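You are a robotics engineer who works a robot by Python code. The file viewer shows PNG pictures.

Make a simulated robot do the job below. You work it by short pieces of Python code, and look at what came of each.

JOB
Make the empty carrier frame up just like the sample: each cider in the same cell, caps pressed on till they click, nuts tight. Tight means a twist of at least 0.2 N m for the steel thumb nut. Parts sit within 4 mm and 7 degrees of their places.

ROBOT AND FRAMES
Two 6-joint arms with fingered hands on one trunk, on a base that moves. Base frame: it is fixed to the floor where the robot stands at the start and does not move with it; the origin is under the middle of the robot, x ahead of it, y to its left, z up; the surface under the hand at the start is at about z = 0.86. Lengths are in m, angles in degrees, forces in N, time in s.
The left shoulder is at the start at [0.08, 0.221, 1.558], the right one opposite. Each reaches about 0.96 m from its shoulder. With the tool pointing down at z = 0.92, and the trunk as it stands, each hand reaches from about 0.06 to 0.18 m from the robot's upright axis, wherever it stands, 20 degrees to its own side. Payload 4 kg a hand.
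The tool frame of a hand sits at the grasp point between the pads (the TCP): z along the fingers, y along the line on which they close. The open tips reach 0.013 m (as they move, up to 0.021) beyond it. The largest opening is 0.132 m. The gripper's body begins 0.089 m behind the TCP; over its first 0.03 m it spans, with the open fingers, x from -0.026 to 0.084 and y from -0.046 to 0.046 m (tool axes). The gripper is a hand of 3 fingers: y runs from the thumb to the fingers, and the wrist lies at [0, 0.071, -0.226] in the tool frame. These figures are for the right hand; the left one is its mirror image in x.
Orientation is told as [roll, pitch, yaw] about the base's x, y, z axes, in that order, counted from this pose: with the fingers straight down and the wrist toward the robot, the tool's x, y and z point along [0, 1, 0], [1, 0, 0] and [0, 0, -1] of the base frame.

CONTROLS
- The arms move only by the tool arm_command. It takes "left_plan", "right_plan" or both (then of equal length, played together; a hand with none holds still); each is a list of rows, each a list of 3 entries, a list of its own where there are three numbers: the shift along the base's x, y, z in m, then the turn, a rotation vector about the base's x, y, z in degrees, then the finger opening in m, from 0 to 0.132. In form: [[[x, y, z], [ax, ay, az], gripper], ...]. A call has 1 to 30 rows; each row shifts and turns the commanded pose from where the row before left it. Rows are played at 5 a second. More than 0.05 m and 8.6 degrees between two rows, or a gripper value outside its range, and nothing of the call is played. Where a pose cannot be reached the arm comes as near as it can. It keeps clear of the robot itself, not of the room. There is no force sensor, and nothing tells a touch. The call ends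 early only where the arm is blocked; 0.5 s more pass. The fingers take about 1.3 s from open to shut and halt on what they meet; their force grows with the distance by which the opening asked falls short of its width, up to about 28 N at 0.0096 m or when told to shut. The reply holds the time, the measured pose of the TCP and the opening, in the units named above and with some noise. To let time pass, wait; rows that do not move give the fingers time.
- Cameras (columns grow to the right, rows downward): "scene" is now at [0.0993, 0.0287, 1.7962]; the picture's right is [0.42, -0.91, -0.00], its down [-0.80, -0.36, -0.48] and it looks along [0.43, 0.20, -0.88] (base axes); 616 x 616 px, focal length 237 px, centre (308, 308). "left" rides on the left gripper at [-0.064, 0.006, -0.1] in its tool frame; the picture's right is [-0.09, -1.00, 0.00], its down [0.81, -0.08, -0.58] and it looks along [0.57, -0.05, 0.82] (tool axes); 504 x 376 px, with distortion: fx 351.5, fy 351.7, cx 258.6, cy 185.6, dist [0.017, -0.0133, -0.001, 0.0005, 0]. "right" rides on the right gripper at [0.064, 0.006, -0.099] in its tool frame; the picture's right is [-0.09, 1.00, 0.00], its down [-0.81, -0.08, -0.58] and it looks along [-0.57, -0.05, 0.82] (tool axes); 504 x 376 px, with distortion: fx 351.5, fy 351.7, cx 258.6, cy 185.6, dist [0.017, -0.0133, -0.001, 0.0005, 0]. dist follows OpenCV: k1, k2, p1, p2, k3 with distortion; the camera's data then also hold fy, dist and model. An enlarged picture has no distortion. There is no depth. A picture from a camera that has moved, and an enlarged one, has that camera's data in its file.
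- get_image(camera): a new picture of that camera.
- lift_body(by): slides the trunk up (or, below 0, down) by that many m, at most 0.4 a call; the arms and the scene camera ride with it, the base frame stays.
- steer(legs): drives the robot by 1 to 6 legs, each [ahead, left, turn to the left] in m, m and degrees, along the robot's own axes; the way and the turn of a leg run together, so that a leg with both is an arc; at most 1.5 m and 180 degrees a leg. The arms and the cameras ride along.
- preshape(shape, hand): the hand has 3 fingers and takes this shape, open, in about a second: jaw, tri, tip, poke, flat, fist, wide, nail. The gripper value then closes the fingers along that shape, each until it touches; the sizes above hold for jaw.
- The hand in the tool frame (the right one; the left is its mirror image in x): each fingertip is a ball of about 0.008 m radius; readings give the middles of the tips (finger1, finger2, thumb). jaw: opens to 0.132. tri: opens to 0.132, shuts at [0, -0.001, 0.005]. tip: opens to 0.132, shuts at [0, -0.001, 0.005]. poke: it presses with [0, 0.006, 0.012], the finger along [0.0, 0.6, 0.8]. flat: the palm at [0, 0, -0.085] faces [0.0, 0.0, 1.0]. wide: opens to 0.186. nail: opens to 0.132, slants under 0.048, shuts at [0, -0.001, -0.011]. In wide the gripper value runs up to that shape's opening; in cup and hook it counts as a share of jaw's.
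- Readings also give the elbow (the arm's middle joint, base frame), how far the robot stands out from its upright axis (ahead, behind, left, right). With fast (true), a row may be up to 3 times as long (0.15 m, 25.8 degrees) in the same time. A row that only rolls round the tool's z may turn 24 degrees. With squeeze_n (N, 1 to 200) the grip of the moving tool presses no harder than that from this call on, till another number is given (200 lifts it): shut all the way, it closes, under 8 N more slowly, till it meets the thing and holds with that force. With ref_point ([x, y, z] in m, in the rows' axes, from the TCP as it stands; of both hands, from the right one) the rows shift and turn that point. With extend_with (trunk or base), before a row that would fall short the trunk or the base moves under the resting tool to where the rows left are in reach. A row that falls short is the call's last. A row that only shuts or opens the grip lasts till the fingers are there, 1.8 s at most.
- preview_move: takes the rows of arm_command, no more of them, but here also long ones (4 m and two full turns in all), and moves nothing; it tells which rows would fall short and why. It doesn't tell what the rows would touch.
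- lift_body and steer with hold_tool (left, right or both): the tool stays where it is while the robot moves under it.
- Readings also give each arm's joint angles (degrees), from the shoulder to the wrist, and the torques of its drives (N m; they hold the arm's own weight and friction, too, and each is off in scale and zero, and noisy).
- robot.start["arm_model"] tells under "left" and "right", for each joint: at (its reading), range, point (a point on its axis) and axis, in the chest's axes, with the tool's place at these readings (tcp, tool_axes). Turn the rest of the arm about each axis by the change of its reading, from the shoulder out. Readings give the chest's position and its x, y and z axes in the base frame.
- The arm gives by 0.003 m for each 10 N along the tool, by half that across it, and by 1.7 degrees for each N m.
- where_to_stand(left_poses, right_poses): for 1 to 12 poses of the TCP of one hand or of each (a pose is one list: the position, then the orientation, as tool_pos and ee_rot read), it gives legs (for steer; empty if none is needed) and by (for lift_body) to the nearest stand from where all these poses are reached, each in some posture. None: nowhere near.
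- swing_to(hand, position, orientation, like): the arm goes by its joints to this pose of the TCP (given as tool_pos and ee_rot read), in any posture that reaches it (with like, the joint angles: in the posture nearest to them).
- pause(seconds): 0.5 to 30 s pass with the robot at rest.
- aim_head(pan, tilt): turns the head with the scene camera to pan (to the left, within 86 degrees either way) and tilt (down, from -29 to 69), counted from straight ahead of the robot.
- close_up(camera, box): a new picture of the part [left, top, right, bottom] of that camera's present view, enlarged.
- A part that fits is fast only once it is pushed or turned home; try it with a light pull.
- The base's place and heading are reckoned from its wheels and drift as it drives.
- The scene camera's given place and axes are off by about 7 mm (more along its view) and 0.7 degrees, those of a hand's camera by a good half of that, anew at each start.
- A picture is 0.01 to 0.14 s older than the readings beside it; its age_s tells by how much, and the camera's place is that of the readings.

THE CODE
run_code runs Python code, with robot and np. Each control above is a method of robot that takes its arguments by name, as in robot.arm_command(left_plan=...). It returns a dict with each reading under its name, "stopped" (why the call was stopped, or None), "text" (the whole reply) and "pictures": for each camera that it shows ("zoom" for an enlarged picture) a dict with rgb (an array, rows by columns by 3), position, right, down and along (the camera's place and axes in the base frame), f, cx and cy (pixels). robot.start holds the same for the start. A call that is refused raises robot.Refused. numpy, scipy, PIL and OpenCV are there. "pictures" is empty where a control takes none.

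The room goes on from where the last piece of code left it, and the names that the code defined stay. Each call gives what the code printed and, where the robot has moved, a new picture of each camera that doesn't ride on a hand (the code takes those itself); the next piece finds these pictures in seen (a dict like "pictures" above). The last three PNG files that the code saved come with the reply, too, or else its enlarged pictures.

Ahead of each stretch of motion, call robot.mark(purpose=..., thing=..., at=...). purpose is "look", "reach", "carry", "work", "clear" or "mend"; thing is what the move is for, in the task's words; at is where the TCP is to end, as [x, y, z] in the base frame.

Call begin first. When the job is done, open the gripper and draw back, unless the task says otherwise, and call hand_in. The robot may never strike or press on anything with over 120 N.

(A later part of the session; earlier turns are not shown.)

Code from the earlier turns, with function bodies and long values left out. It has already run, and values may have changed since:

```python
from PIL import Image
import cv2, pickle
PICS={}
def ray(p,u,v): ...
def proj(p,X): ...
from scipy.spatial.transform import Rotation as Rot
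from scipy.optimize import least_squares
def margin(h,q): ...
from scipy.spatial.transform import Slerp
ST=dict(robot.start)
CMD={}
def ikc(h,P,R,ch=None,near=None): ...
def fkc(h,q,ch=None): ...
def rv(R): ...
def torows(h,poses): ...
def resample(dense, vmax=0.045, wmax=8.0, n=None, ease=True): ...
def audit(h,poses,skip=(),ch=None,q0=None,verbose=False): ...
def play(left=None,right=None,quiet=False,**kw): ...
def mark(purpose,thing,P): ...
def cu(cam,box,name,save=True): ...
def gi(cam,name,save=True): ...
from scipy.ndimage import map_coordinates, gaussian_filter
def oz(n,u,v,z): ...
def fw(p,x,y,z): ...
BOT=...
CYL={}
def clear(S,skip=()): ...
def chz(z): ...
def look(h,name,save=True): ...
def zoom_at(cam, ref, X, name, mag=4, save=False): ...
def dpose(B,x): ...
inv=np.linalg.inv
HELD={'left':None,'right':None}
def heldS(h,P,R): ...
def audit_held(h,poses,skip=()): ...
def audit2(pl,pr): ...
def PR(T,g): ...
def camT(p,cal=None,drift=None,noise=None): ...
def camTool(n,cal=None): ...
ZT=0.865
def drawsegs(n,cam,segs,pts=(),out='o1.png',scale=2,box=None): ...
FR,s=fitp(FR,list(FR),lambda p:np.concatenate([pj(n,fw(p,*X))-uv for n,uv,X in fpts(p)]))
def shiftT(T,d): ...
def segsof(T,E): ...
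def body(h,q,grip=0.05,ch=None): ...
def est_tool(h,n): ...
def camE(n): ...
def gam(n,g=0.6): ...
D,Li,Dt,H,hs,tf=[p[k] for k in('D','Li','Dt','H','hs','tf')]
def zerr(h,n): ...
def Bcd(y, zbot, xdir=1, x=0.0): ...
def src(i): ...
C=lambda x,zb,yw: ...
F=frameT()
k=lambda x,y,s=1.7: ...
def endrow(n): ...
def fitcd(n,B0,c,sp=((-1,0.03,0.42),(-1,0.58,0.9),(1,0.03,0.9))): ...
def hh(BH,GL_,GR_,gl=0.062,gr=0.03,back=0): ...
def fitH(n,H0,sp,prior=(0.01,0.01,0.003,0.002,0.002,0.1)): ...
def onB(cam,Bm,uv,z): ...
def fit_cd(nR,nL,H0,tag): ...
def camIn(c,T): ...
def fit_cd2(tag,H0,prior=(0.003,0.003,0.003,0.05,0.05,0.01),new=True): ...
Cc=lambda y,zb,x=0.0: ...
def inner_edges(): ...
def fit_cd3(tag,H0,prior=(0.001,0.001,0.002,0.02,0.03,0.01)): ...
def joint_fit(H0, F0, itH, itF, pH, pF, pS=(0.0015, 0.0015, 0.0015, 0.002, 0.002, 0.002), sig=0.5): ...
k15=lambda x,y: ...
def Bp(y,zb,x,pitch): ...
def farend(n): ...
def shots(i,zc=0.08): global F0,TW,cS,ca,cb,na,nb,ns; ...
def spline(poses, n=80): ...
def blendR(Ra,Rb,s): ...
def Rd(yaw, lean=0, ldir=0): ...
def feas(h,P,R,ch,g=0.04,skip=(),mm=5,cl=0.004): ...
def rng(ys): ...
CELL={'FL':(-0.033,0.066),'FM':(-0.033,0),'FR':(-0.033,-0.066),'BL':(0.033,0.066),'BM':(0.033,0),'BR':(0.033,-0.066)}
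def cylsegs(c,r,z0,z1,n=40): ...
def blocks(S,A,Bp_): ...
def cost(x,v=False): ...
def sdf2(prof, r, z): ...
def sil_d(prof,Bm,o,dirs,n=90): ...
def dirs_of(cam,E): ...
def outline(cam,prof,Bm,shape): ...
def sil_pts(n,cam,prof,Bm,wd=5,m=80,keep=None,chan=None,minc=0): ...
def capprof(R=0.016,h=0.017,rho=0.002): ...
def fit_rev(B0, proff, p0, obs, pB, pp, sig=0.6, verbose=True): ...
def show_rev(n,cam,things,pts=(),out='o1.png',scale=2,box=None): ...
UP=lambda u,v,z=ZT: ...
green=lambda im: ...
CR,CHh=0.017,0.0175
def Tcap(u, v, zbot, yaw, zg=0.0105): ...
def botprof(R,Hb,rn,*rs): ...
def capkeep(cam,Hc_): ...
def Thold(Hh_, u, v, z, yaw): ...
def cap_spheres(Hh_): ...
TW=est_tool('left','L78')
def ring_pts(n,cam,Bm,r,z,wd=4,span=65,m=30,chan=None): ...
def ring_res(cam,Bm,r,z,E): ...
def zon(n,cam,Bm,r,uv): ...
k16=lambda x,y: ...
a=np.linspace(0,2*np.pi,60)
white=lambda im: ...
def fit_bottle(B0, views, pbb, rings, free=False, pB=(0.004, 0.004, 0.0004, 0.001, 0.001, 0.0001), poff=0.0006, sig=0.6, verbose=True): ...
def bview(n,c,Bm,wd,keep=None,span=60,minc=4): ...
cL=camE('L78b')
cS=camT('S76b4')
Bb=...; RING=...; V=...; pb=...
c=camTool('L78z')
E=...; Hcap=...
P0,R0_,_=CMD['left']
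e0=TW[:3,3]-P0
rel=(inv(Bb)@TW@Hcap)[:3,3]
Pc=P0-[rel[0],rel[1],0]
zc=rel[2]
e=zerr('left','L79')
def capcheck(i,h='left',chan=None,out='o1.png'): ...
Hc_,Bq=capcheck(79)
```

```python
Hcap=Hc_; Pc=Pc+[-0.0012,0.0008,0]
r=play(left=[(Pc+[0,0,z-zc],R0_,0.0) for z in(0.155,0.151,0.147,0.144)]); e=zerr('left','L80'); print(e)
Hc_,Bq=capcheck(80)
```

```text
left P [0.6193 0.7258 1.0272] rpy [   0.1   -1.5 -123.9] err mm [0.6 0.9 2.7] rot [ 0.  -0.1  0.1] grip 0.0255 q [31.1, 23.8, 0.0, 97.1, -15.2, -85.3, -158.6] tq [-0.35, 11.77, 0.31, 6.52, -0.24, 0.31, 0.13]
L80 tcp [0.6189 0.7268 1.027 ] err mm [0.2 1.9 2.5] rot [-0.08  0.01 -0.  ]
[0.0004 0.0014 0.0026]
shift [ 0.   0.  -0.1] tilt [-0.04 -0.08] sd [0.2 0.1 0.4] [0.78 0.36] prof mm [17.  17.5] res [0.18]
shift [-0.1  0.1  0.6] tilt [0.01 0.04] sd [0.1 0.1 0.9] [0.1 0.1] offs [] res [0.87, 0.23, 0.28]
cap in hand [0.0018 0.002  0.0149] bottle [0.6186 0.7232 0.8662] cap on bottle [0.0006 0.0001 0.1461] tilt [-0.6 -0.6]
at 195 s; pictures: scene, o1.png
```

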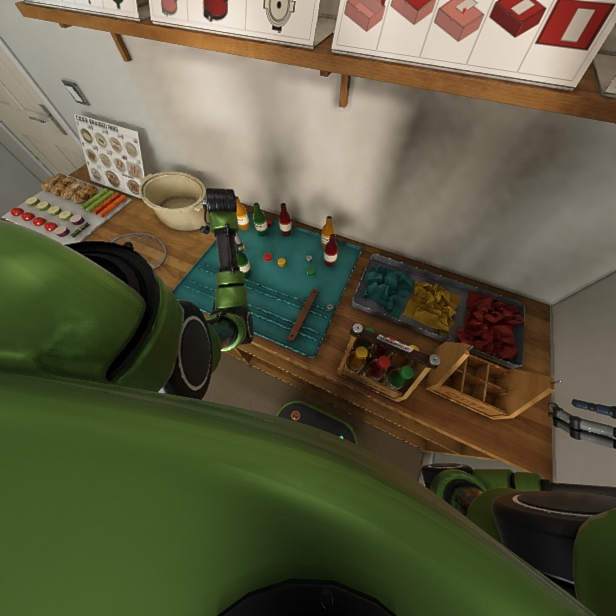

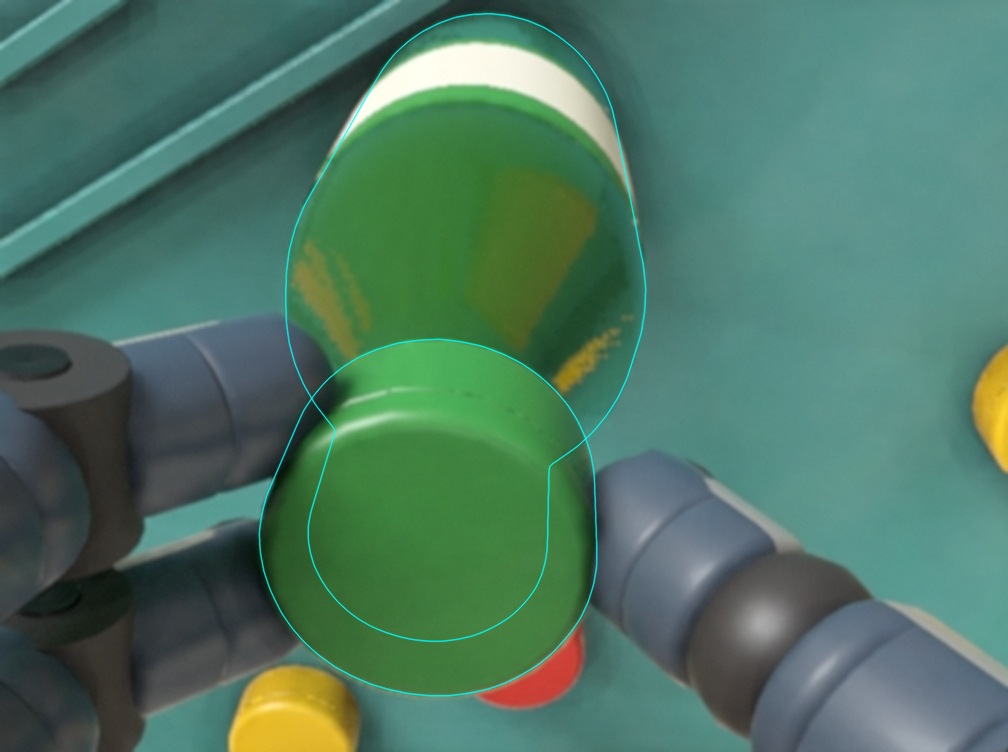

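```python
k9=lambda x,y:k(x,y,1.5)
SC={n:oz('S70s',*k9(*p),1.037) for n,p in(('y',(272,381)),('r',(471,468)),('g',(680,557)))}; print(SC)
def hue_ok(px,col):
    r_,g_,b_=px.astype(float)
    return {'y':r_>120 and g_>0.65*r_ and b_<0.4*r_,'r':r_>100 and g_<0.4*r_,'g':g_>70 and r_<0.6*g_ and b_<0.75*g_}[col]
cand={}
for n,p in PICS.items():
    if n.endswith('_') or 'cam' not in p: continue
    try: c=camT(n)
    except Exception: continue
    for col,X in SC.items():
        d=(X-c['position'])@c['along']
        if d<0.05: continue
        u_,v_=proj(c,X); rp=0.017*c['f']/d; Hh_,Ww=p['rgb'].shape[:2]
        if rp>8 and rp<u_<Ww-rp and rp<v_<Hh_-rp and hue_ok(p['rgb'][int(v_),int(u_)],col): cand.setdefault(col,[]).append((n,round(rp),np.round(c['position'],2).tolist()))
for col,v in cand.items(): print(col,v)
```

```text
{'y': array([0.4165, 0.1685, 1.037 ]), 'r': array([0.4149, 0.1033, 1.037 ]), 'g': array([0.414 , 0.0379, 1.037 ])}
y [('s_sample', 29, [0.09, 0.0, 1.81]), ('s_low', 11, [0.09, 0.0, 1.81]), ('a', 16, [0.09, 0.0, 1.81]), ('s1_sample', 28, [0.09, 0.01, 1.81]), ('s1_tray', 18, [0.09, 0.01, 1.81]), ('s2_sample', 31, [0.16, 0.22, 1.81]), ('L15', 18, [0.69, 0.31, 1.22]), ('S70s', 36, [0.16, 0.22, 1.69])]
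r [('s_sample', 30, [0.09, 0.0, 1.81]), ('s_low', 11, [0.09, 0.0, 1.81]), ('a', 16, [0.09, 0.0, 1.81]), ('s1_sample', 29, [0.09, 0.01, 1.81]), ('s2_sample', 31, [0.16, 0.22, 1.81]), ('L37', 14, [0.81, 0.31, 1.18]), ('S70s', 36, [0.16, 0.22, 1.69])]
g [('s_sample', 30, [0.09, 0.0, 1.81]), ('s_low', 11, [0.09, 0.0, 1.81]), ('s1_sample', 29, [0.09, 0.01, 1.81]), ('s2_sample', 32, [0.16, 0.22, 1.81]), ('S70s', 37, [0.16, 0.22, 1.69])]
at 195 s; pictures: none, as the robot has not moved
```

```python
chs={'y':lambda im:(im[...,0]+im[...,1]-2*im[...,2])/2,'r':lambda im:im[...,0]-im[...,1],'g':lambda im:im[...,1]-im[...,0]}
for col,n2,o in(('y','L15','o1.png'),('r','L37','o2.png')):
    Bq_=UP(SC[col][0],SC[col][1],1.037-CHh); c1,c2=camT('S70s'),camE(n2) if 'ST' in PICS[n2] else camT(n2)
    for wd in(4,2):
        obs=[(c1,sil_pts('S70s',c1,capprof(CR,CHh),Bq_,wd*2,m=50)),(c2,sil_pts(n2,c2,capprof(CR,CHh),Bq_,wd,m=40))]
        Bq_,_=fit_rev(Bq_,capprof,(CR,CHh),obs,(0.005,0.005,0.005,1e-4,1e-4,1e-4),(1e-4,1e-4))
    print(col,'cap top above the frame floor',Bq_[2,3]+CHh-0.8736,Bq_[:3,3]); u_,v_=proj(c2,Bq_[:3,3]).astype(int)
    show_rev(n2,c2,[(capprof(CR,CHh),Bq_)],pts=obs[1][1],out=o,scale=8,box=(max(u_-45,0),max(v_-45,0),u_+45,v_+45))
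```

```text
shift [ 0.7 -0.1  0.6] tilt [-0. -0.] sd [0.2 0.1 0.4] [0.01 0.01] prof mm [17.  17.5] res [0.14, 1.22]
shift [-0.1  0.   0.2] tilt [-0. -0.] sd [0.2 0.1 0.4] [0.01 0.01] prof mm [17.  17.5] res [0.12, 1.09]
y cap top above the frame floor 0.16419730115597775 [0.4171 0.1684 1.0203]
shift [ 0.6 -0.9  1.8] tilt [-0.  0.] sd [0.2 0.2 0.4] [0.01 0.01] prof mm [17.  17.5] res [0.11, 0.6]
shift [-0.   0.   0.1] tilt [0. 0.] sd [0.2 0.1 0.3] [0.01 0.01] prof mm [17.  17.5] res [0.11, 0.65]
r cap top above the frame floor 0.1652667003568552 [0.4154 0.1025 1.0214]
at 195 s; pictures: o1.png, o2.png
```

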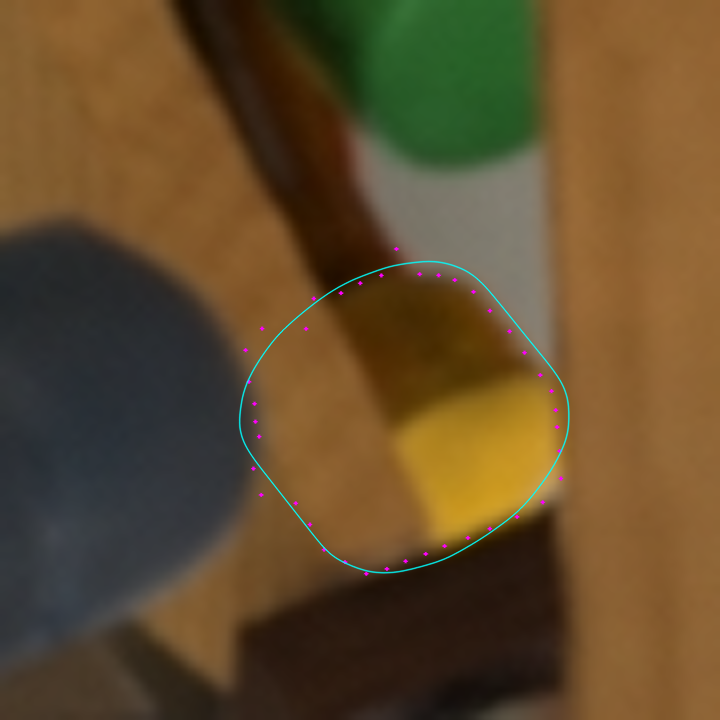

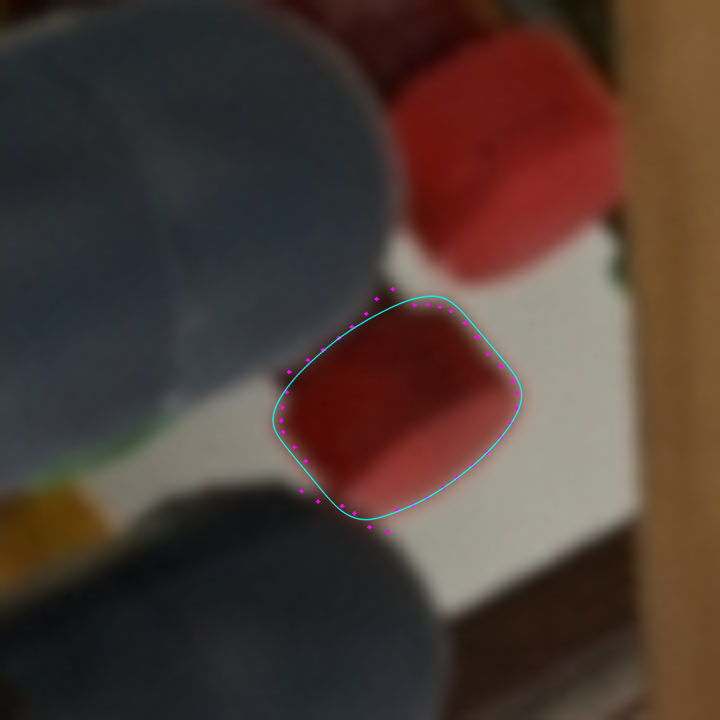

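```python
r=play(left=[(Pc+[0,0,z-zc],R0_,0.0) for z in(0.144,0.1425,0.140,0.138,0.137,0.137)],squeeze_n=20); e=zerr('left','L81'); print(e,ST['left_fingertips'])
Hc_,Bq=capcheck(81)
```

```text
left P [0.6192 0.7258 1.0261] rpy [   0.2   -1.5 -124. ] err mm [0.5 0.9 8.6] rot [-0.  -0.2  0. ] grip 0.0256 q [31.1, 23.6, 0.0, 96.7, -15.2, -84.6, -158.4] tq [0.25, 7.84, 0.08, 2.43, 0.2, -0.22, 0.02]
L81 tcp [0.6198 0.726  1.0247] err mm [1.1 1.1 7.3] rot [ 0.13 -0.16  0.04]
[0.0008 0.001  0.0079] [[-0.012, 0.0205, 0.0053], [0.0116, 0.0219, 0.0039], [0.0006, -0.0197, 0.0022]]
shift [ 0. -0.  0.] tilt [ 0.06 -0.02] sd [0.2 0.1 0.4] [0.96 0.45] prof mm [17.  17.5] res [0.2]
shift [-0.   0.1  0.2] tilt [0.03 0.03] sd [0.1 0.1 0.8] [0.1 0.1] offs [] res [0.88, 0.15, 0.21]
cap in hand [0.0018 0.002  0.0136] bottle [0.619  0.7231 0.8659] cap on bottle [0.0006 0.     0.146 ] tilt [-0.9 -0.7]
at 196 s; pictures: scene, o1.png
```

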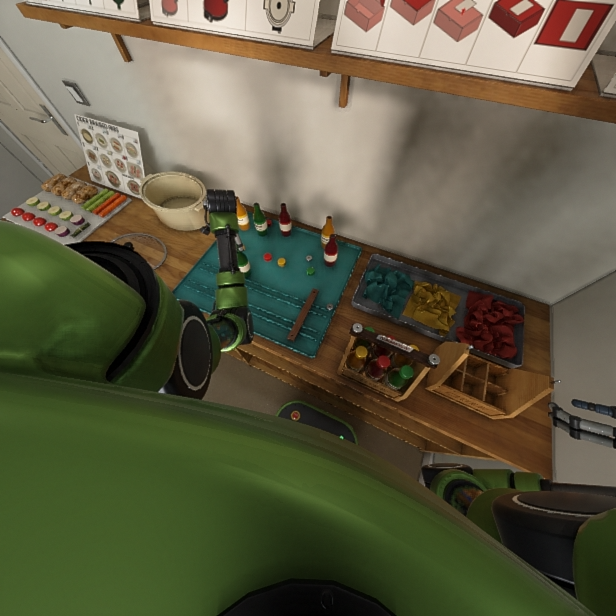

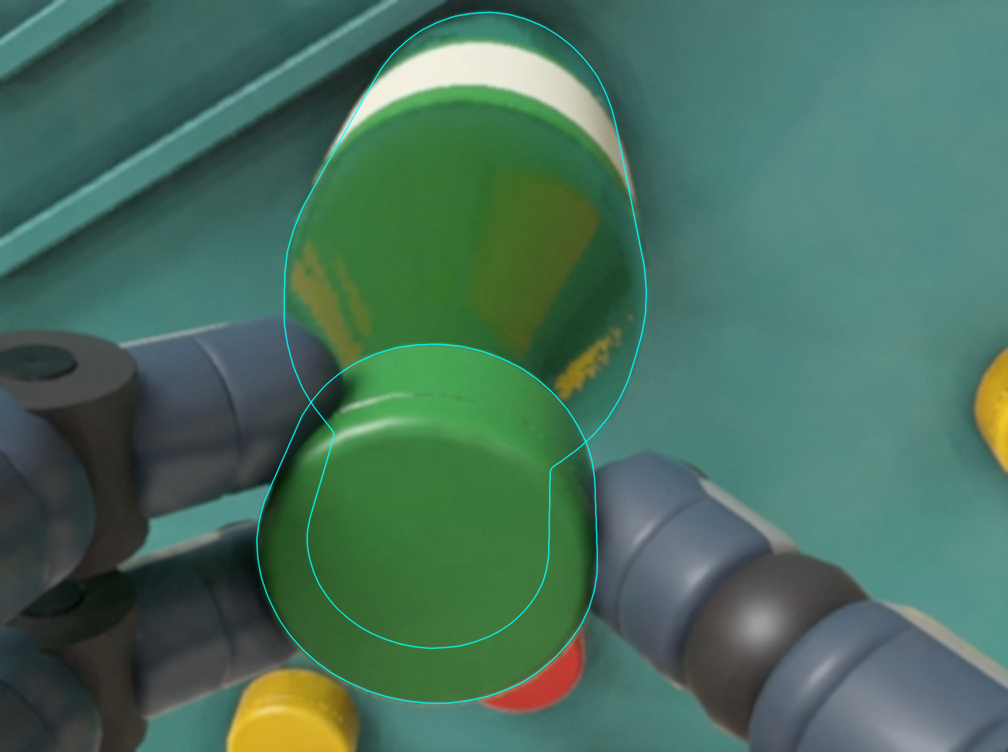

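```python
def force(h,tq0,tq=None,q=None):
    # rough force on the tool from the change of the drive torques (T frame)
    q=np.array(ST[h+'_joint angles']) if q is None else q; tq=np.array(ST[h+'_joint torques']) if tq is None else np.array(tq); P,R,_=fkc(h,q)
    J=np.array([(fkc(h,q+1e-3*e)[0]-P)/np.radians(1e-3) for e in np.eye(7)]); idx=[0,1,3,4,5]; wt=np.array([0.5,0.5,0.5,2,2])
    return np.round(-np.linalg.lstsq(J[idx]*wt[:,None],(tq-tq0)[idx]*wt,rcond=None)[0],1)
tq0=np.array(PICS['L79']['ST']['left_joint torques']); print(force('left',tq0),ST['chest position'],PICS['L79']['ST']['chest position'])
r=play(left=[(Pc+[0,0,z-zc],R0_,0.0) for z in(0.134,0.130,0.127,0.126)]); e=zerr('left','L82'); print(e,ST['left_fingertips'],force('left',tq0),ST['chest position'])
Hc_,Bq=capcheck(82)
```

```text
[-0.9  0.4  9.8] [0.0347, 0.2027, 1.4395] [0.0353, 0.2065, 1.4389]
left P [0.6194 0.725  1.023 ] rpy [   0.3   -1.1 -124. ] err mm [ 0.7  0.1 16.5] rot [ 0.3 -0.5  0. ] grip 0.027 q [31.1, 23.5, 0.0, 96.2, -15.3, -83.7, -158.1] tq [-2.02, 1.95, 0.25, -2.18, 1.03, -0.85, 0.38]
L82 tcp [0.6198 0.725  1.0224] err mm [ 1.1  0.1 16. ] rot [ 0.32 -0.47  0.07]
[0.0009 0.0001 0.0162] [[-0.0117, 0.0204, 0.0037], [0.0116, 0.0219, 0.0039], [0.0006, -0.0197, 0.0022]] [-3.   2.5 21.1] [0.032, 0.2033, 1.4404]
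shift [-0.2 -0.1  0.5] tilt [ 0.07 -0.04] sd [0.2 0.1 0.4] [0.75 0.4 ] prof mm [17.  17.5] res [0.21]
shift [-0.1  0.1  0.4] tilt [-0.    0.05] sd [0.1 0.1 0.8] [0.1 0.1] offs [] res [0.85, 0.13, 0.28]
cap in hand [0.0018 0.0022 0.0122] bottle [0.6186 0.7221 0.8652] cap on bottle [ 0.0009 -0.0001  0.1453] tilt [-1.1 -1. ]
at 197 s; pictures: scene, o1.png
```

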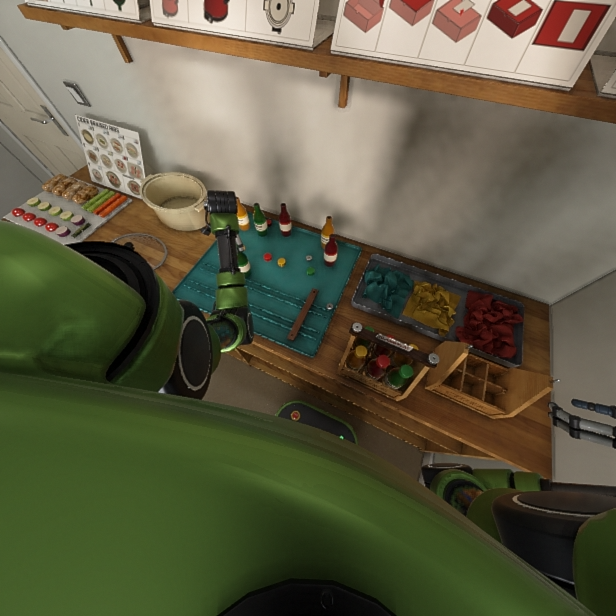

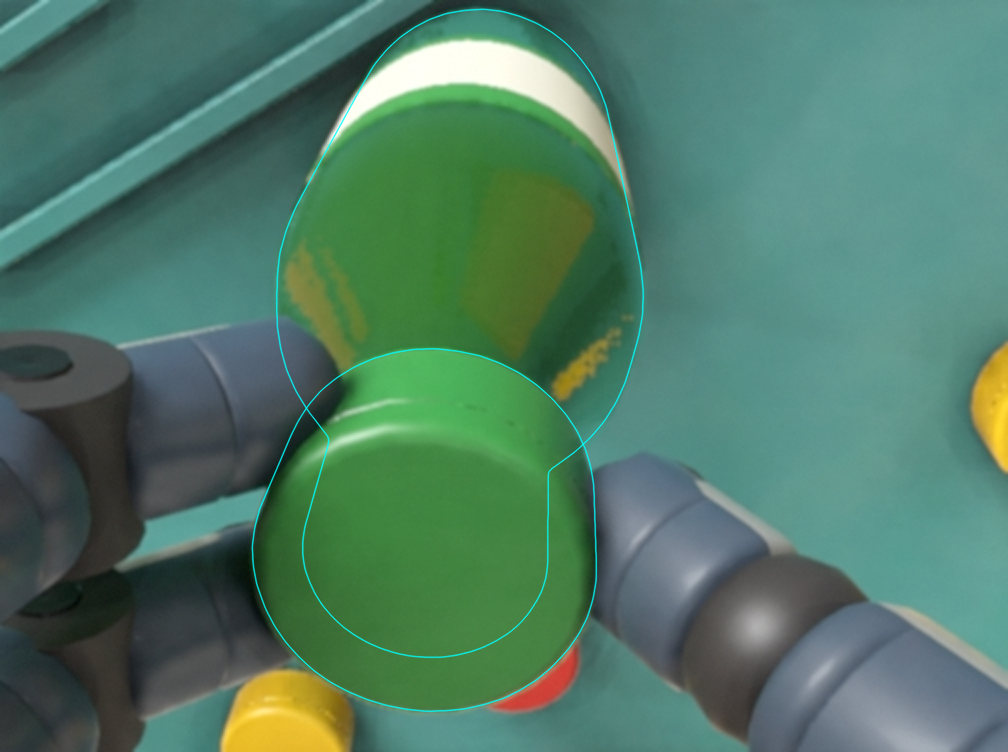

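```python
r=play(left=[(Pc+[0,0,z-zc],R0_,0.0) for z in(0.134,0.143,0.149,0.152,0.154)]); e=zerr('left','L83'); print(e,ST['left_fingertips'],force('left',tq0))
def capcheck(i,h='left',chan=None,out='o1.png',H0_=None,B0_=None,sz=0.001):
    n=f'{h[0].upper()}{i}'; cu(h,[140,0,375,220] if h=='left' else [150,0,385,220],n+'z',False); c=camTool(n+'z'); Hc_=Hcap if H0_ is None else H0_; TW_=est_tool(h,n)
    for wd in(8,3):
        E=sil_pts(n+'z',c,capprof(CR,CHh),Hc_,wd,m=80,keep=capkeep(c,Hc_),chan=chan); Hc_,_=fit_rev(Hc_,capprof,(CR,CHh),[(c,E)],(0.002,0.002,0.002,0.03,0.03,1e-4),(5e-5,1e-4),verbose=wd==3)
    cE=camE(n+'z'); Bq=Bb if B0_ is None else B0_; yc=proj(c,(Hc_@[0,0,0,1])[:3])[1]-0.017*c['f']/0.13*0.85
    for wd in(8,3):
        V=[bview(n+'z',cE,Bq,wd,keep=lambda p:p[1]<yc-25)]; Bq,_,_=fit_bottle(Bq,V,pb,RING,pB=(0.004,0.004,sz,0.002,0.002,1e-4),verbose=wd==3)
    rel=inv(Bq)@TW_@Hc_; print('cap in hand',Hc_[:3,3],'bottle',Bq[:3,3],'cap on bottle',rel[:3,3],'tilt',np.round(np.degrees(rel[:2,2]),1))
    show_rev(gam(n+'z',0.8),cE,[(capprof(CR,CHh),TW_@Hc_),(botprof(*pb),Bq)],out=out); return Hc_,Bq
Hc_,Bq=capcheck(83,sz=0.005)
gi('scene','S83',False); zoom_at('scene','S83',[0.618,0.72,0.93],'S83z',mag=12); show_rev('S83z',camT('S83z'),[(botprof(*pb),UP(0.6178,0.7207))],out='o2.png',scale=1.3);
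```

```text
left P [0.6189 0.7249 1.034 ] rpy [   0.1   -1.7 -124. ] err mm [ 0.2 -0.  -0.5] rot [-0.1  0.   0. ] grip 0.0259 q [31.2, 24.2, 0.0, 98.1, -15.1, -86.6, -159.0] tq [-0.05, 14.83, 0.29, 7.5, -0.43, 0.45, 0.08]
L83 tcp [0.6204 0.7253 1.0345] err mm [1.7 0.4 0. ] rot [-0.11  0.1   0.01]
[ 0.001   0.0002 -0.0002] [[-0.012, 0.0201, 0.0048], [0.0114, 0.0214, 0.0049], [0.0006, -0.0197, 0.0022]] [ 0.3  0.1 -3.7]
shift [-0.1 -0.   0.1] tilt [-0.02  0.05] sd [0.2 0.2 0.4] [0.7  0.39] prof mm [17.  17.5] res [0.33]
shift [-0.3  0.7  2.6] tilt [0.23 0.13] sd [0.2 0.2 1.2] [0.17 0.13] offs [] res [0.78, 0.21, 0.26]
cap in hand [0.0019 0.0025 0.0143] bottle [0.6182 0.7249 0.8738] cap on bottle [ 0.0007 -0.0002  0.1462] tilt [-2.  -0.4]
at 199 s; pictures: scene, o1.png, o2.png
```

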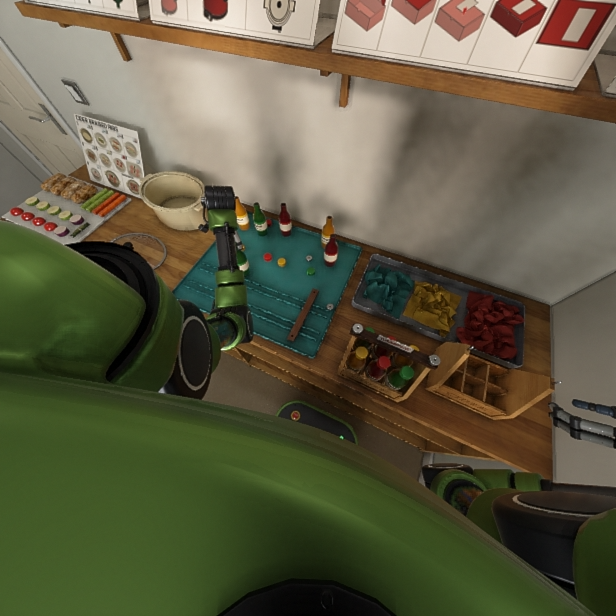

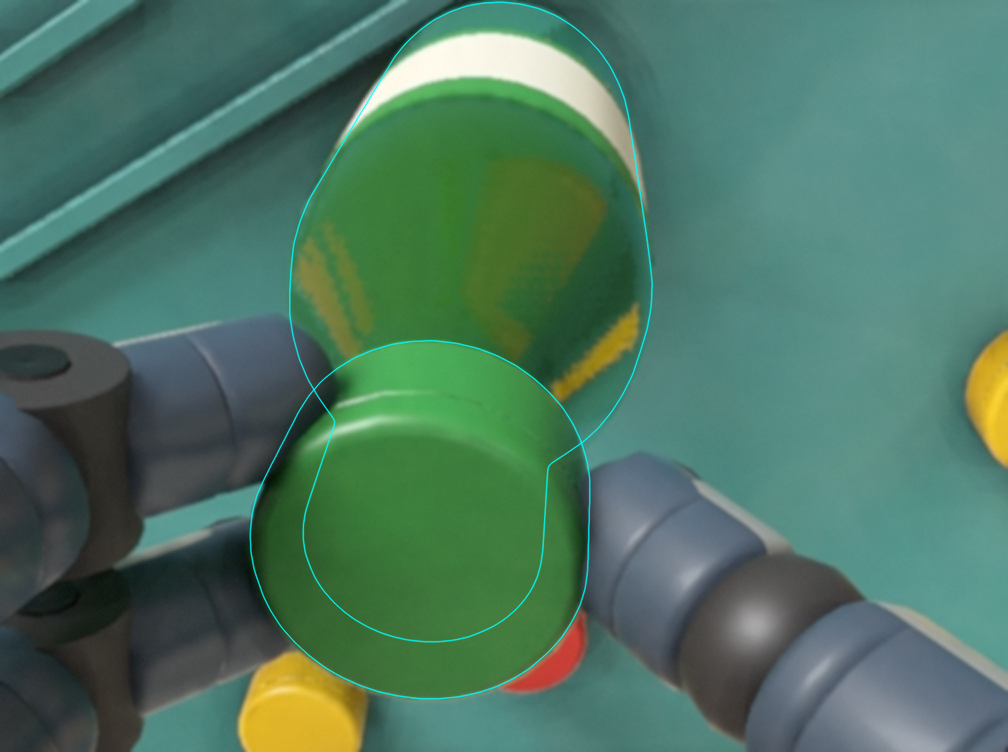

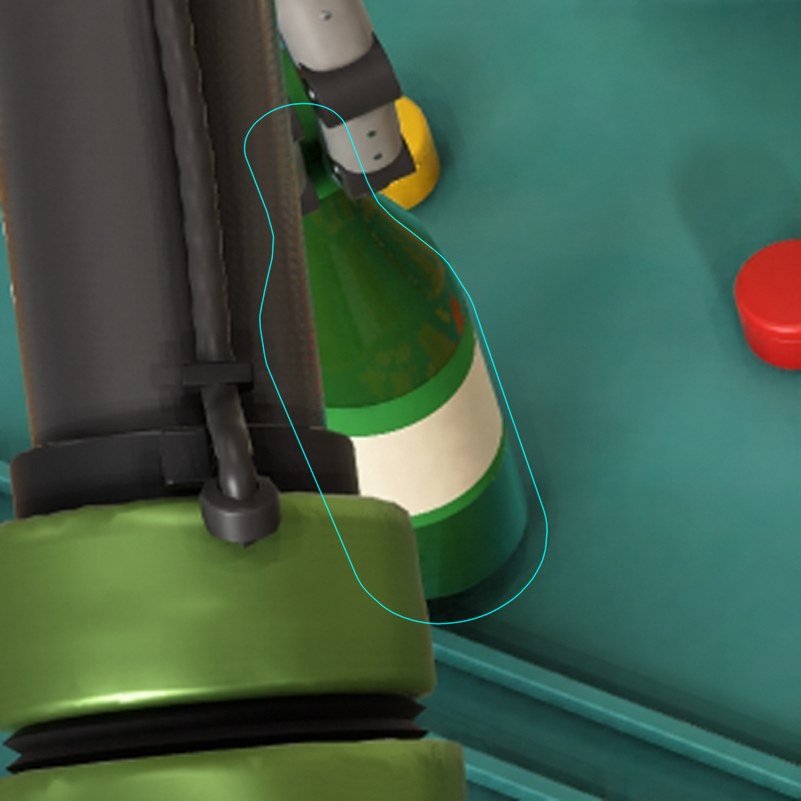

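```python
ZCAP=0.146
def fullprof(*a):
    b=[p for p in botprof(*pb) if p[1]<ZCAP-0.002][:-0 or None]; return b+[(0.0123,ZCAP-1e-4)]+[(r_,z+ZCAP) for r_,z in capprof(CR,CHh)[1:]]
def fit_held(n,c,H0_,wds=(8,3),pB=(0.004,0.004,0.002,0.03,0.03,1e-4),extra=(),chan=None,verbose=True):
    # the capped bottle, seen by the camera of the hand that holds it
    Hb_=H0_
    for wd in wds:
        Hc_=Hb_@UP(0,0,ZCAP); yc=proj(c,Hc_[:3,3])[1]-0.017*c['f']/0.13*0.85
        Ec=sil_pts(n,c,capprof(CR,CHh),Hc_,wd,m=80,keep=capkeep(c,Hc_),chan=chan); _,Es,Rg_=bview(n,c,Hb_,wd,keep=lambda p:p[1]<yc-25); dc,ds=dirs_of(c,Ec),dirs_of(c,Es)
        def res(x):
            Bm=dpose(Hb_@UP(0,0,0.15),x)@UP(0,0,-0.15); s,tb=sil_d(capprof(CR,CHh),Bm@UP(0,0,ZCAP),c['position'],dc); s2,tb2=sil_d(botprof(*pb),Bm,c['position'],ds)
            return [s/tb*c['f'],s2/tb2*c['f']*0.5]+[ring_res(c,Bm,RING[0],z,E) for z,E in zip(RING[1:],Rg_) if len(E)]
        f=lambda x:np.concatenate([r_/0.6/np.sqrt(max(1,len(r_)/12)) for r_ in res(x)]+[x/np.array(pB)])
        s=least_squares(f,np.zeros(6),loss='soft_l1',x_scale=0.001,jac=lambda x:np.array([(f(x+2e-5*e)-f(x-2e-5*e))/4e-5 for e in np.eye(6)]).T,max_nfev=12); rr=res(s.x); Hb_=dpose(Hb_@UP(0,0,0.15),s.x)@UP(0,0,-0.15)
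    if verbose: print('foot in hand',Hb_[:3,3],'axis',Hb_[:3,2],'res',[round(float(np.median(np.abs(r_))),2) for r_ in rr])
    return Hb_
TW=est_tool('left','L83'); Hbot=fit_held('L83z',camTool('L83z'),inv(TW)@Bq); print('world axis',(TW@Hbot)[:3,2],(TW@Hbot)[:3,3])
show_rev('L83z_',camTool('L83z'),[(fullprof(),Hbot)],out='o1.png',scale=1.5)
def bottle_spheres(Hh_): return np.array([[*(Hh_@[0.0205*np.cos(a),0.0205*np.sin(a),z,1])[:3],0.007] for z in(0.006,0.035,0.065,0.095) for a in np.linspace(0,2*np.pi,12,endpoint=False)]+[[*(Hh_@[0,0,z,1])[:3],r_] for z,r_ in((0.11,0.021),(0.13,0.014),(0.155,0.017))])
HELD['left']=bottle_spheres(Hbot); CYL.pop('b4'); CYL.pop('b4n')
for z in(1.44,1.40,1.36,1.33):
    ch=chz(z); q=ikc('right',*CMD['right'][:2],ch); print('trunk',z,'right',np.round(q),round(margin('right',q)),clear(body('right',q,0.048,ch)))
    for nm,(x,y),yw in(('BL',CELL['BL'],236),('BL',CELL['BL'],232),('BM',CELL['BM'],187)):
        o=[]
        for zb in(0.010,0.085):
            T=Thold(Hbot,*fw(FR,x,y,zb),yw); q=ikc('left',T[:3,3],T[:3,:3],ch); o.append(None if q is None else (np.round(q).tolist(),clear(body('left',q,0.036,ch))))
        print('  ',nm,yw,o)
```

```text
foot in hand [-0.0018 -0.0039  0.16  ] axis [ 0.0234  0.0452 -0.9987] res [0.29, 0.67, 0.16, 0.21]
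world axis [ 0.0101 -0.0251  0.9996] [0.6178 0.7252 0.8742]
trunk 1.44 right [  62.    6.    0.  135.   34. -101. -157.] 12 (0.049, 'frame', 26)
   BL 236 [([-58.0, 61.0, 0.0, 30.0, -36.0, -104.0, -71.0], (0.002, 'frame', 26)), ([-58.0, 61.0, 0.0, 42.0, -38.0, -114.0, -78.0], (0.033, 'frame', 26))]
   BL 232 [([-58.0, 59.0, 0.0, 34.0, -37.0, -103.0, -75.0], (0.004, 'frame', 26)), ([-58.0, 60.0, 0.0, 44.0, -39.0, -112.0, -82.0], (0.032, 'frame', 25))]
   BM 187 [([-60.0, 67.0, 0.0, 18.0, -36.0, -71.0, -105.0], (0.025, 'frame', 22)), ([-60.0, 64.0, 0.0, 36.0, -34.0, -84.0, -114.0], (0.075, 'frame', 24))]
trunk 1.4 right [  62.   12.    0.  137.   36. -107. -152.] 8 (0.049, 'frame', 26)
   BL 236 [([-58.0, 61.0, 0.0, 38.0, -37.0, -110.0, -75.0], (0.002, 'frame', 26)), ([-58.0, 63.0, 0.0, 45.0, -40.0, -117.0, -82.0], (0.033, 'frame', 26))]
   BL 232 [([-58.0, 59.0, 0.0, 40.0, -38.0, -109.0, -79.0], (0.004, 'frame', 26)), ([-58.0, 62.0, 0.0, 47.0, -40.0, -116.0, -86.0], (0.032, 'frame', 25))]
   BM 187 [([-60.0, 64.0, 0.0, 31.0, -35.0, -79.0, -111.0], (0.025, 'frame', 22)), ([-60.0, 66.0, 0.0, 40.0, -34.0, -88.0, -116.0], (0.075, 'frame', 24))]
trunk 1.36 right [  62.   18.    0.  139.   37. -114. -147.] 1 (0.049, 'frame', 26)
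   BL 236 [([-58.0, 62.0, 0.0, 42.0, -39.0, -114.0, -79.0], (0.002, 'frame', 26)), ([-58.0, 66.0, 0.0, 46.0, -41.0, -121.0, -85.0], (0.033, 'frame', 26))]
   BL 232 [([-58.0, 61.0, 0.0, 44.0, -39.0, -113.0, -83.0], (0.004, 'frame', 26)), ([-58.0, 65.0, 0.0, 48.0, -42.0, -119.0, -89.0], (0.032, 'frame', 25))]
   BM 187 [([-60.0, 64.0, 0.0, 37.0, -34.0, -84.0, -114.0], (0.025, 'frame', 22)), ([-60.0, 68.0, 0.0, 41.0, -34.0, -91.0, -119.0], (0.075, 'frame', 24))]
trunk 1.33 right [  62.   23.    0.  139.   39. -118. -144.] -3 (0.049, 'frame', 26)
   BL 236 [([-58.0, 63.0, 0.0, 44.0, -40.0, -117.0, -81.0], (0.002, 'frame', 26)), ([-58.0, 68.0, 0.0, 46.0, -42.0, -122.0, -87.0], (0.033, 'frame', 26))]
   BL 232 [([-58.0, 62.0, 0.0, 46.0, -40.0, -115.0, -85.0], (0.004, 'frame', 26)), ([-58.0, 67.0, 0.0, 48.0, -43.0, -121.0, -91.0], (0.032, 'frame', 25))]
   BM 187 [([-60.0, 66.0, 0.0, 39.0, -34.0, -88.0, -116.0], (0.025, 'frame', 22)), ([-60.0, 71.0, 0.0, 41.0, -34.0, -94.0, -120.0], (0.075, 'frame', 24))]
at 199 s; pictures: o1.png
```

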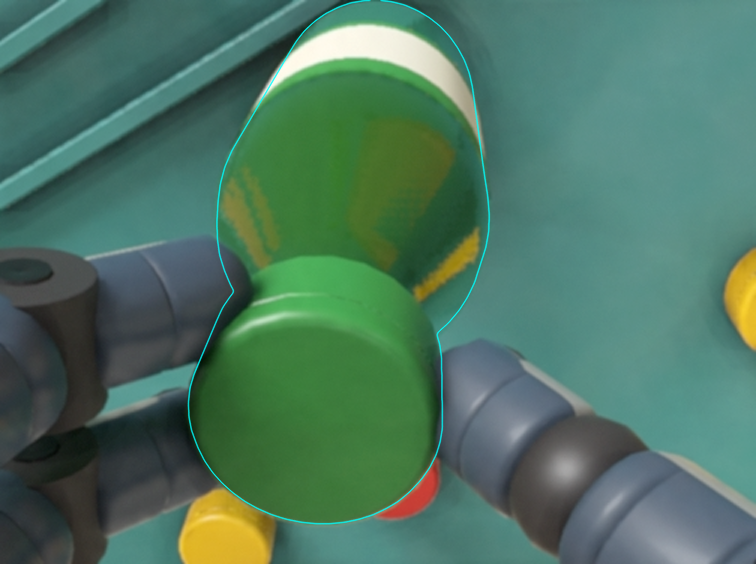

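```python
def Wb(Hh_,u,v,z,yaw,off=(0,0,0)): return PR(shiftT(Thold(Hh_,u,v,z,yaw),-np.array(off)),0.0)
def Wf(Hh_,x,y,z,yaw,off=(0,0,0)): return Wb(Hh_,*fw(FR,x,y,z),yaw,off)
P0,R0_,_=CMD['left']
dl=spline([(P0,R0_,0.0),Wb(Hbot,0.622,0.715,0.90,234),Wb(Hbot,0.64,0.60,0.935,224),Wb(Hbot,0.65,0.40,0.965,208),Wb(Hbot,0.64,0.15,0.995,196),Wf(Hbot,0.098,0.135,0.145,195),Wf(Hbot,0.080,0.068,0.135,202),Wf(Hbot,0.050,0.059,0.108,213),Wf(Hbot,0.034,0.061,0.084,220)],n=160)
pl=resample(dl,vmax=0.034,wmax=6); audit('left',pl); audit_held('left',pl); print([clear(heldS('left',p[0],p[1]))[:2] for p in dl[-30::3]]); audit2(pl[-8:],[tuple(CMD['right'])]); print(np.round([p[0] for p in pl[-8:]],3).tolist())
print([np.round(ikc('left',p[0],p[1])).tolist() for p in pl[::5]])
print(robot.preview_move(left_plan=torows('left',pl[::2][:-1]+[pl[-1],Wf(Hbot,0.033,0.066,0.06,226),Wf(Hbot,0.033,0.066,0.008,234)]))['text'])
```

```text
left 31 rows; joint margin (np.float64(7.3), 16) max dq 9.3 clear ((0.025, 'frame', 25), 30) q end [ -58.   58.    0.   48.  -39. -107.  -93.]
left held clear ((0.008, 'frame', 3), 30) [0.024, 0.063, 0.08, 0.093, 0.075, 0.069, 0.079, 0.081, 0.036, 0.011, 0.008]
[(0.052, 'frame'), (0.04, 'frame'), (0.029, 'frame'), (0.021, 'frame'), (0.016, 'frame'), (0.015, 'frame'), (0.014, 'frame'), (0.009, 'frame'), (0.01, 'frame'), (0.01, 'frame')]
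hand to hand [0.202 0.186 0.17  0.152 0.14  0.13  0.116 0.112]
[[0.631, -0.013, 1.168], [0.627, -0.046, 1.169], [0.622, -0.079, 1.167], [0.613, -0.11, 1.163], [0.598, -0.124, 1.153], [0.58, -0.127, 1.137], [0.565, -0.127, 1.118], [0.559, -0.125, 1.108]]
[[31.0, 26.0, 0.0, 98.0, -14.0, -88.0, -160.0], [15.0, 25.0, 0.0, 110.0, -15.0, -99.0, -160.0], [-4.0, 25.0, 0.0, 114.0, -19.0, -105.0, -158.0], [-23.0, 31.0, 0.0, 109.0, -25.0, -108.0, -151.0], [-38.0, 41.0, 0.0, 93.0, -30.0, -106.0, -141.0], [-51.0, 57.0, 0.0, 62.0, -35.0, -99.0, -123.0], [-58.0, 58.0, 0.0, 48.0, -39.0, -107.0, -93.0]]
every row is in reach
left fingertips at the last pose, as now bent (base frame): [[0.55, -0.019, 1.028], [0.571, -0.031, 1.029], [0.577, 0.011, 1.028]]
at 199 s; pictures: scene
```

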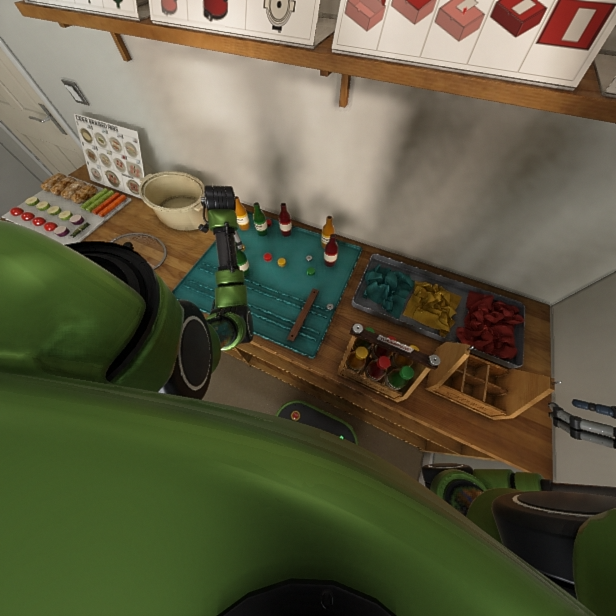

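```python
def timed(dense,n=None,vmax=0.045,wmax=8.0,up=3,down=4):
    # like resample, with longer soft start and stop
    c=np.r_[0,np.cumsum([max(np.linalg.norm(b[0]-a[0])/vmax,np.linalg.norm(rv(b[1]@a[1].T))/wmax,1e-6) for a,b in zip(dense[:-1],dense[1:])])]
    prof=lambda n:np.minimum(1,np.minimum((np.arange(n)+1)/(up+1),(n-np.arange(n))/(down+1)))
    if n is None:
        n=2
        while prof(n).sum()<c[-1]: n+=1
    s=np.cumsum(prof(n)); s=np.clip(s/s[-1]*c[-1],0,c[-1]); Ps=np.array([d[0] for d in dense]); gs=[d[2] for d in dense]; sl=Slerp(c,Rot.from_matrix(np.array([d[1] for d in dense])))
    return [(np.array([np.interp(x,c,Ps[:,k_]) for k_ in range(3)]),sl(x).as_matrix(),float(np.interp(x,c,gs))) for x in s]
pl=timed(dl,n=30,vmax=0.04,wmax=6,up=3,down=5); print(max(np.linalg.norm(b[0]-a[0]) for a,b in zip(pl[:-1],pl[1:])))
mark('carry','pear cider',Wf(Hbot,0.033,0.066,0.01,234)[0]); r=play(left=pl); look('left','L84',False); look('right','R84',False)
TW=est_tool('left','L84'); Bh=TW@Hbot; print((inv(F)@Bh)[:3,2:])
gi('scene','S84',False); zoom_at('scene','S84',fw(FR,0.033,0.05,0.12),'S84z',mag=9); zoom_at('right','R84',fw(FR,0.033,0.05,0.105),'R84z',mag=2.5)
def cell_edges():
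    E=[e for e in inner_edges()[:6]]
    for y in(0.036,0.030,-0.030,-0.036): E.append(((-0.062,y,0.072),(0.062,y,0.072)))
    return E+[((-D,s*Li,hs),(-Dt,s*Li,H)) for s in(1,-1)]+[((D,s*Li,hs),(Dt,s*Li,H)) for s in(1,-1)]
def show_all(n,c,Bm,out,scale=2,F_=None):
    im=drawsegs(n,c,segsof(F if F_ is None else F_,cell_edges()),out=out,scale=scale)
    if Bm is not None:
        cc=outline(c,fullprof(),Bm,PICS[n]['rgb'].shape)
        if len(cc): cv2.polylines(im,[np.round(((cc+0.5)*scale-0.5)*16).astype(np.int32)],True,(255,0,255),1,cv2.LINE_AA,4)
    Image.fromarray(im).save(out)
show_all(gam('L84',0.7),camE('L84'),Bh,'o1.png'); show_all(gam('R84z',0.7),camE('R84z'),Bh,'o2.png'); show_all(gam('S84z',0.7),camT('S84z'),Bh,'o3.png',1.5)
```

```text
0.03866206203877538
left P [ 0.5588 -0.1246  1.1077] rpy [   1.2   -2.4 -140. ] err mm [0.1 0.5 0.1] rot [ 0.2 -0.1  0. ] grip 0.0253 q [-58.2, 57.0, 0.0, 51.2, -39.6, -108.1, -94.0] tq [0.7, 20.9, 0.16, 8.05, -0.93, -0.07, 0.01]
L84 tcp [ 0.5592 -0.1246  1.1082] err mm [0.5 0.5 0.6] rot [ 0.05 -0.09  0.  ]
R84 tcp [ 0.4431 -0.2762  1.1289] err mm [ 2.6 -0.7 -1.8] rot [ 0.15 -0.13  0.16]
[[-0.0012  0.0345]
 [-0.0025  0.0619]
 [ 1.      0.0844]]
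at 206 s; pictures: scene, o1.png, o2.png, o3.png
```

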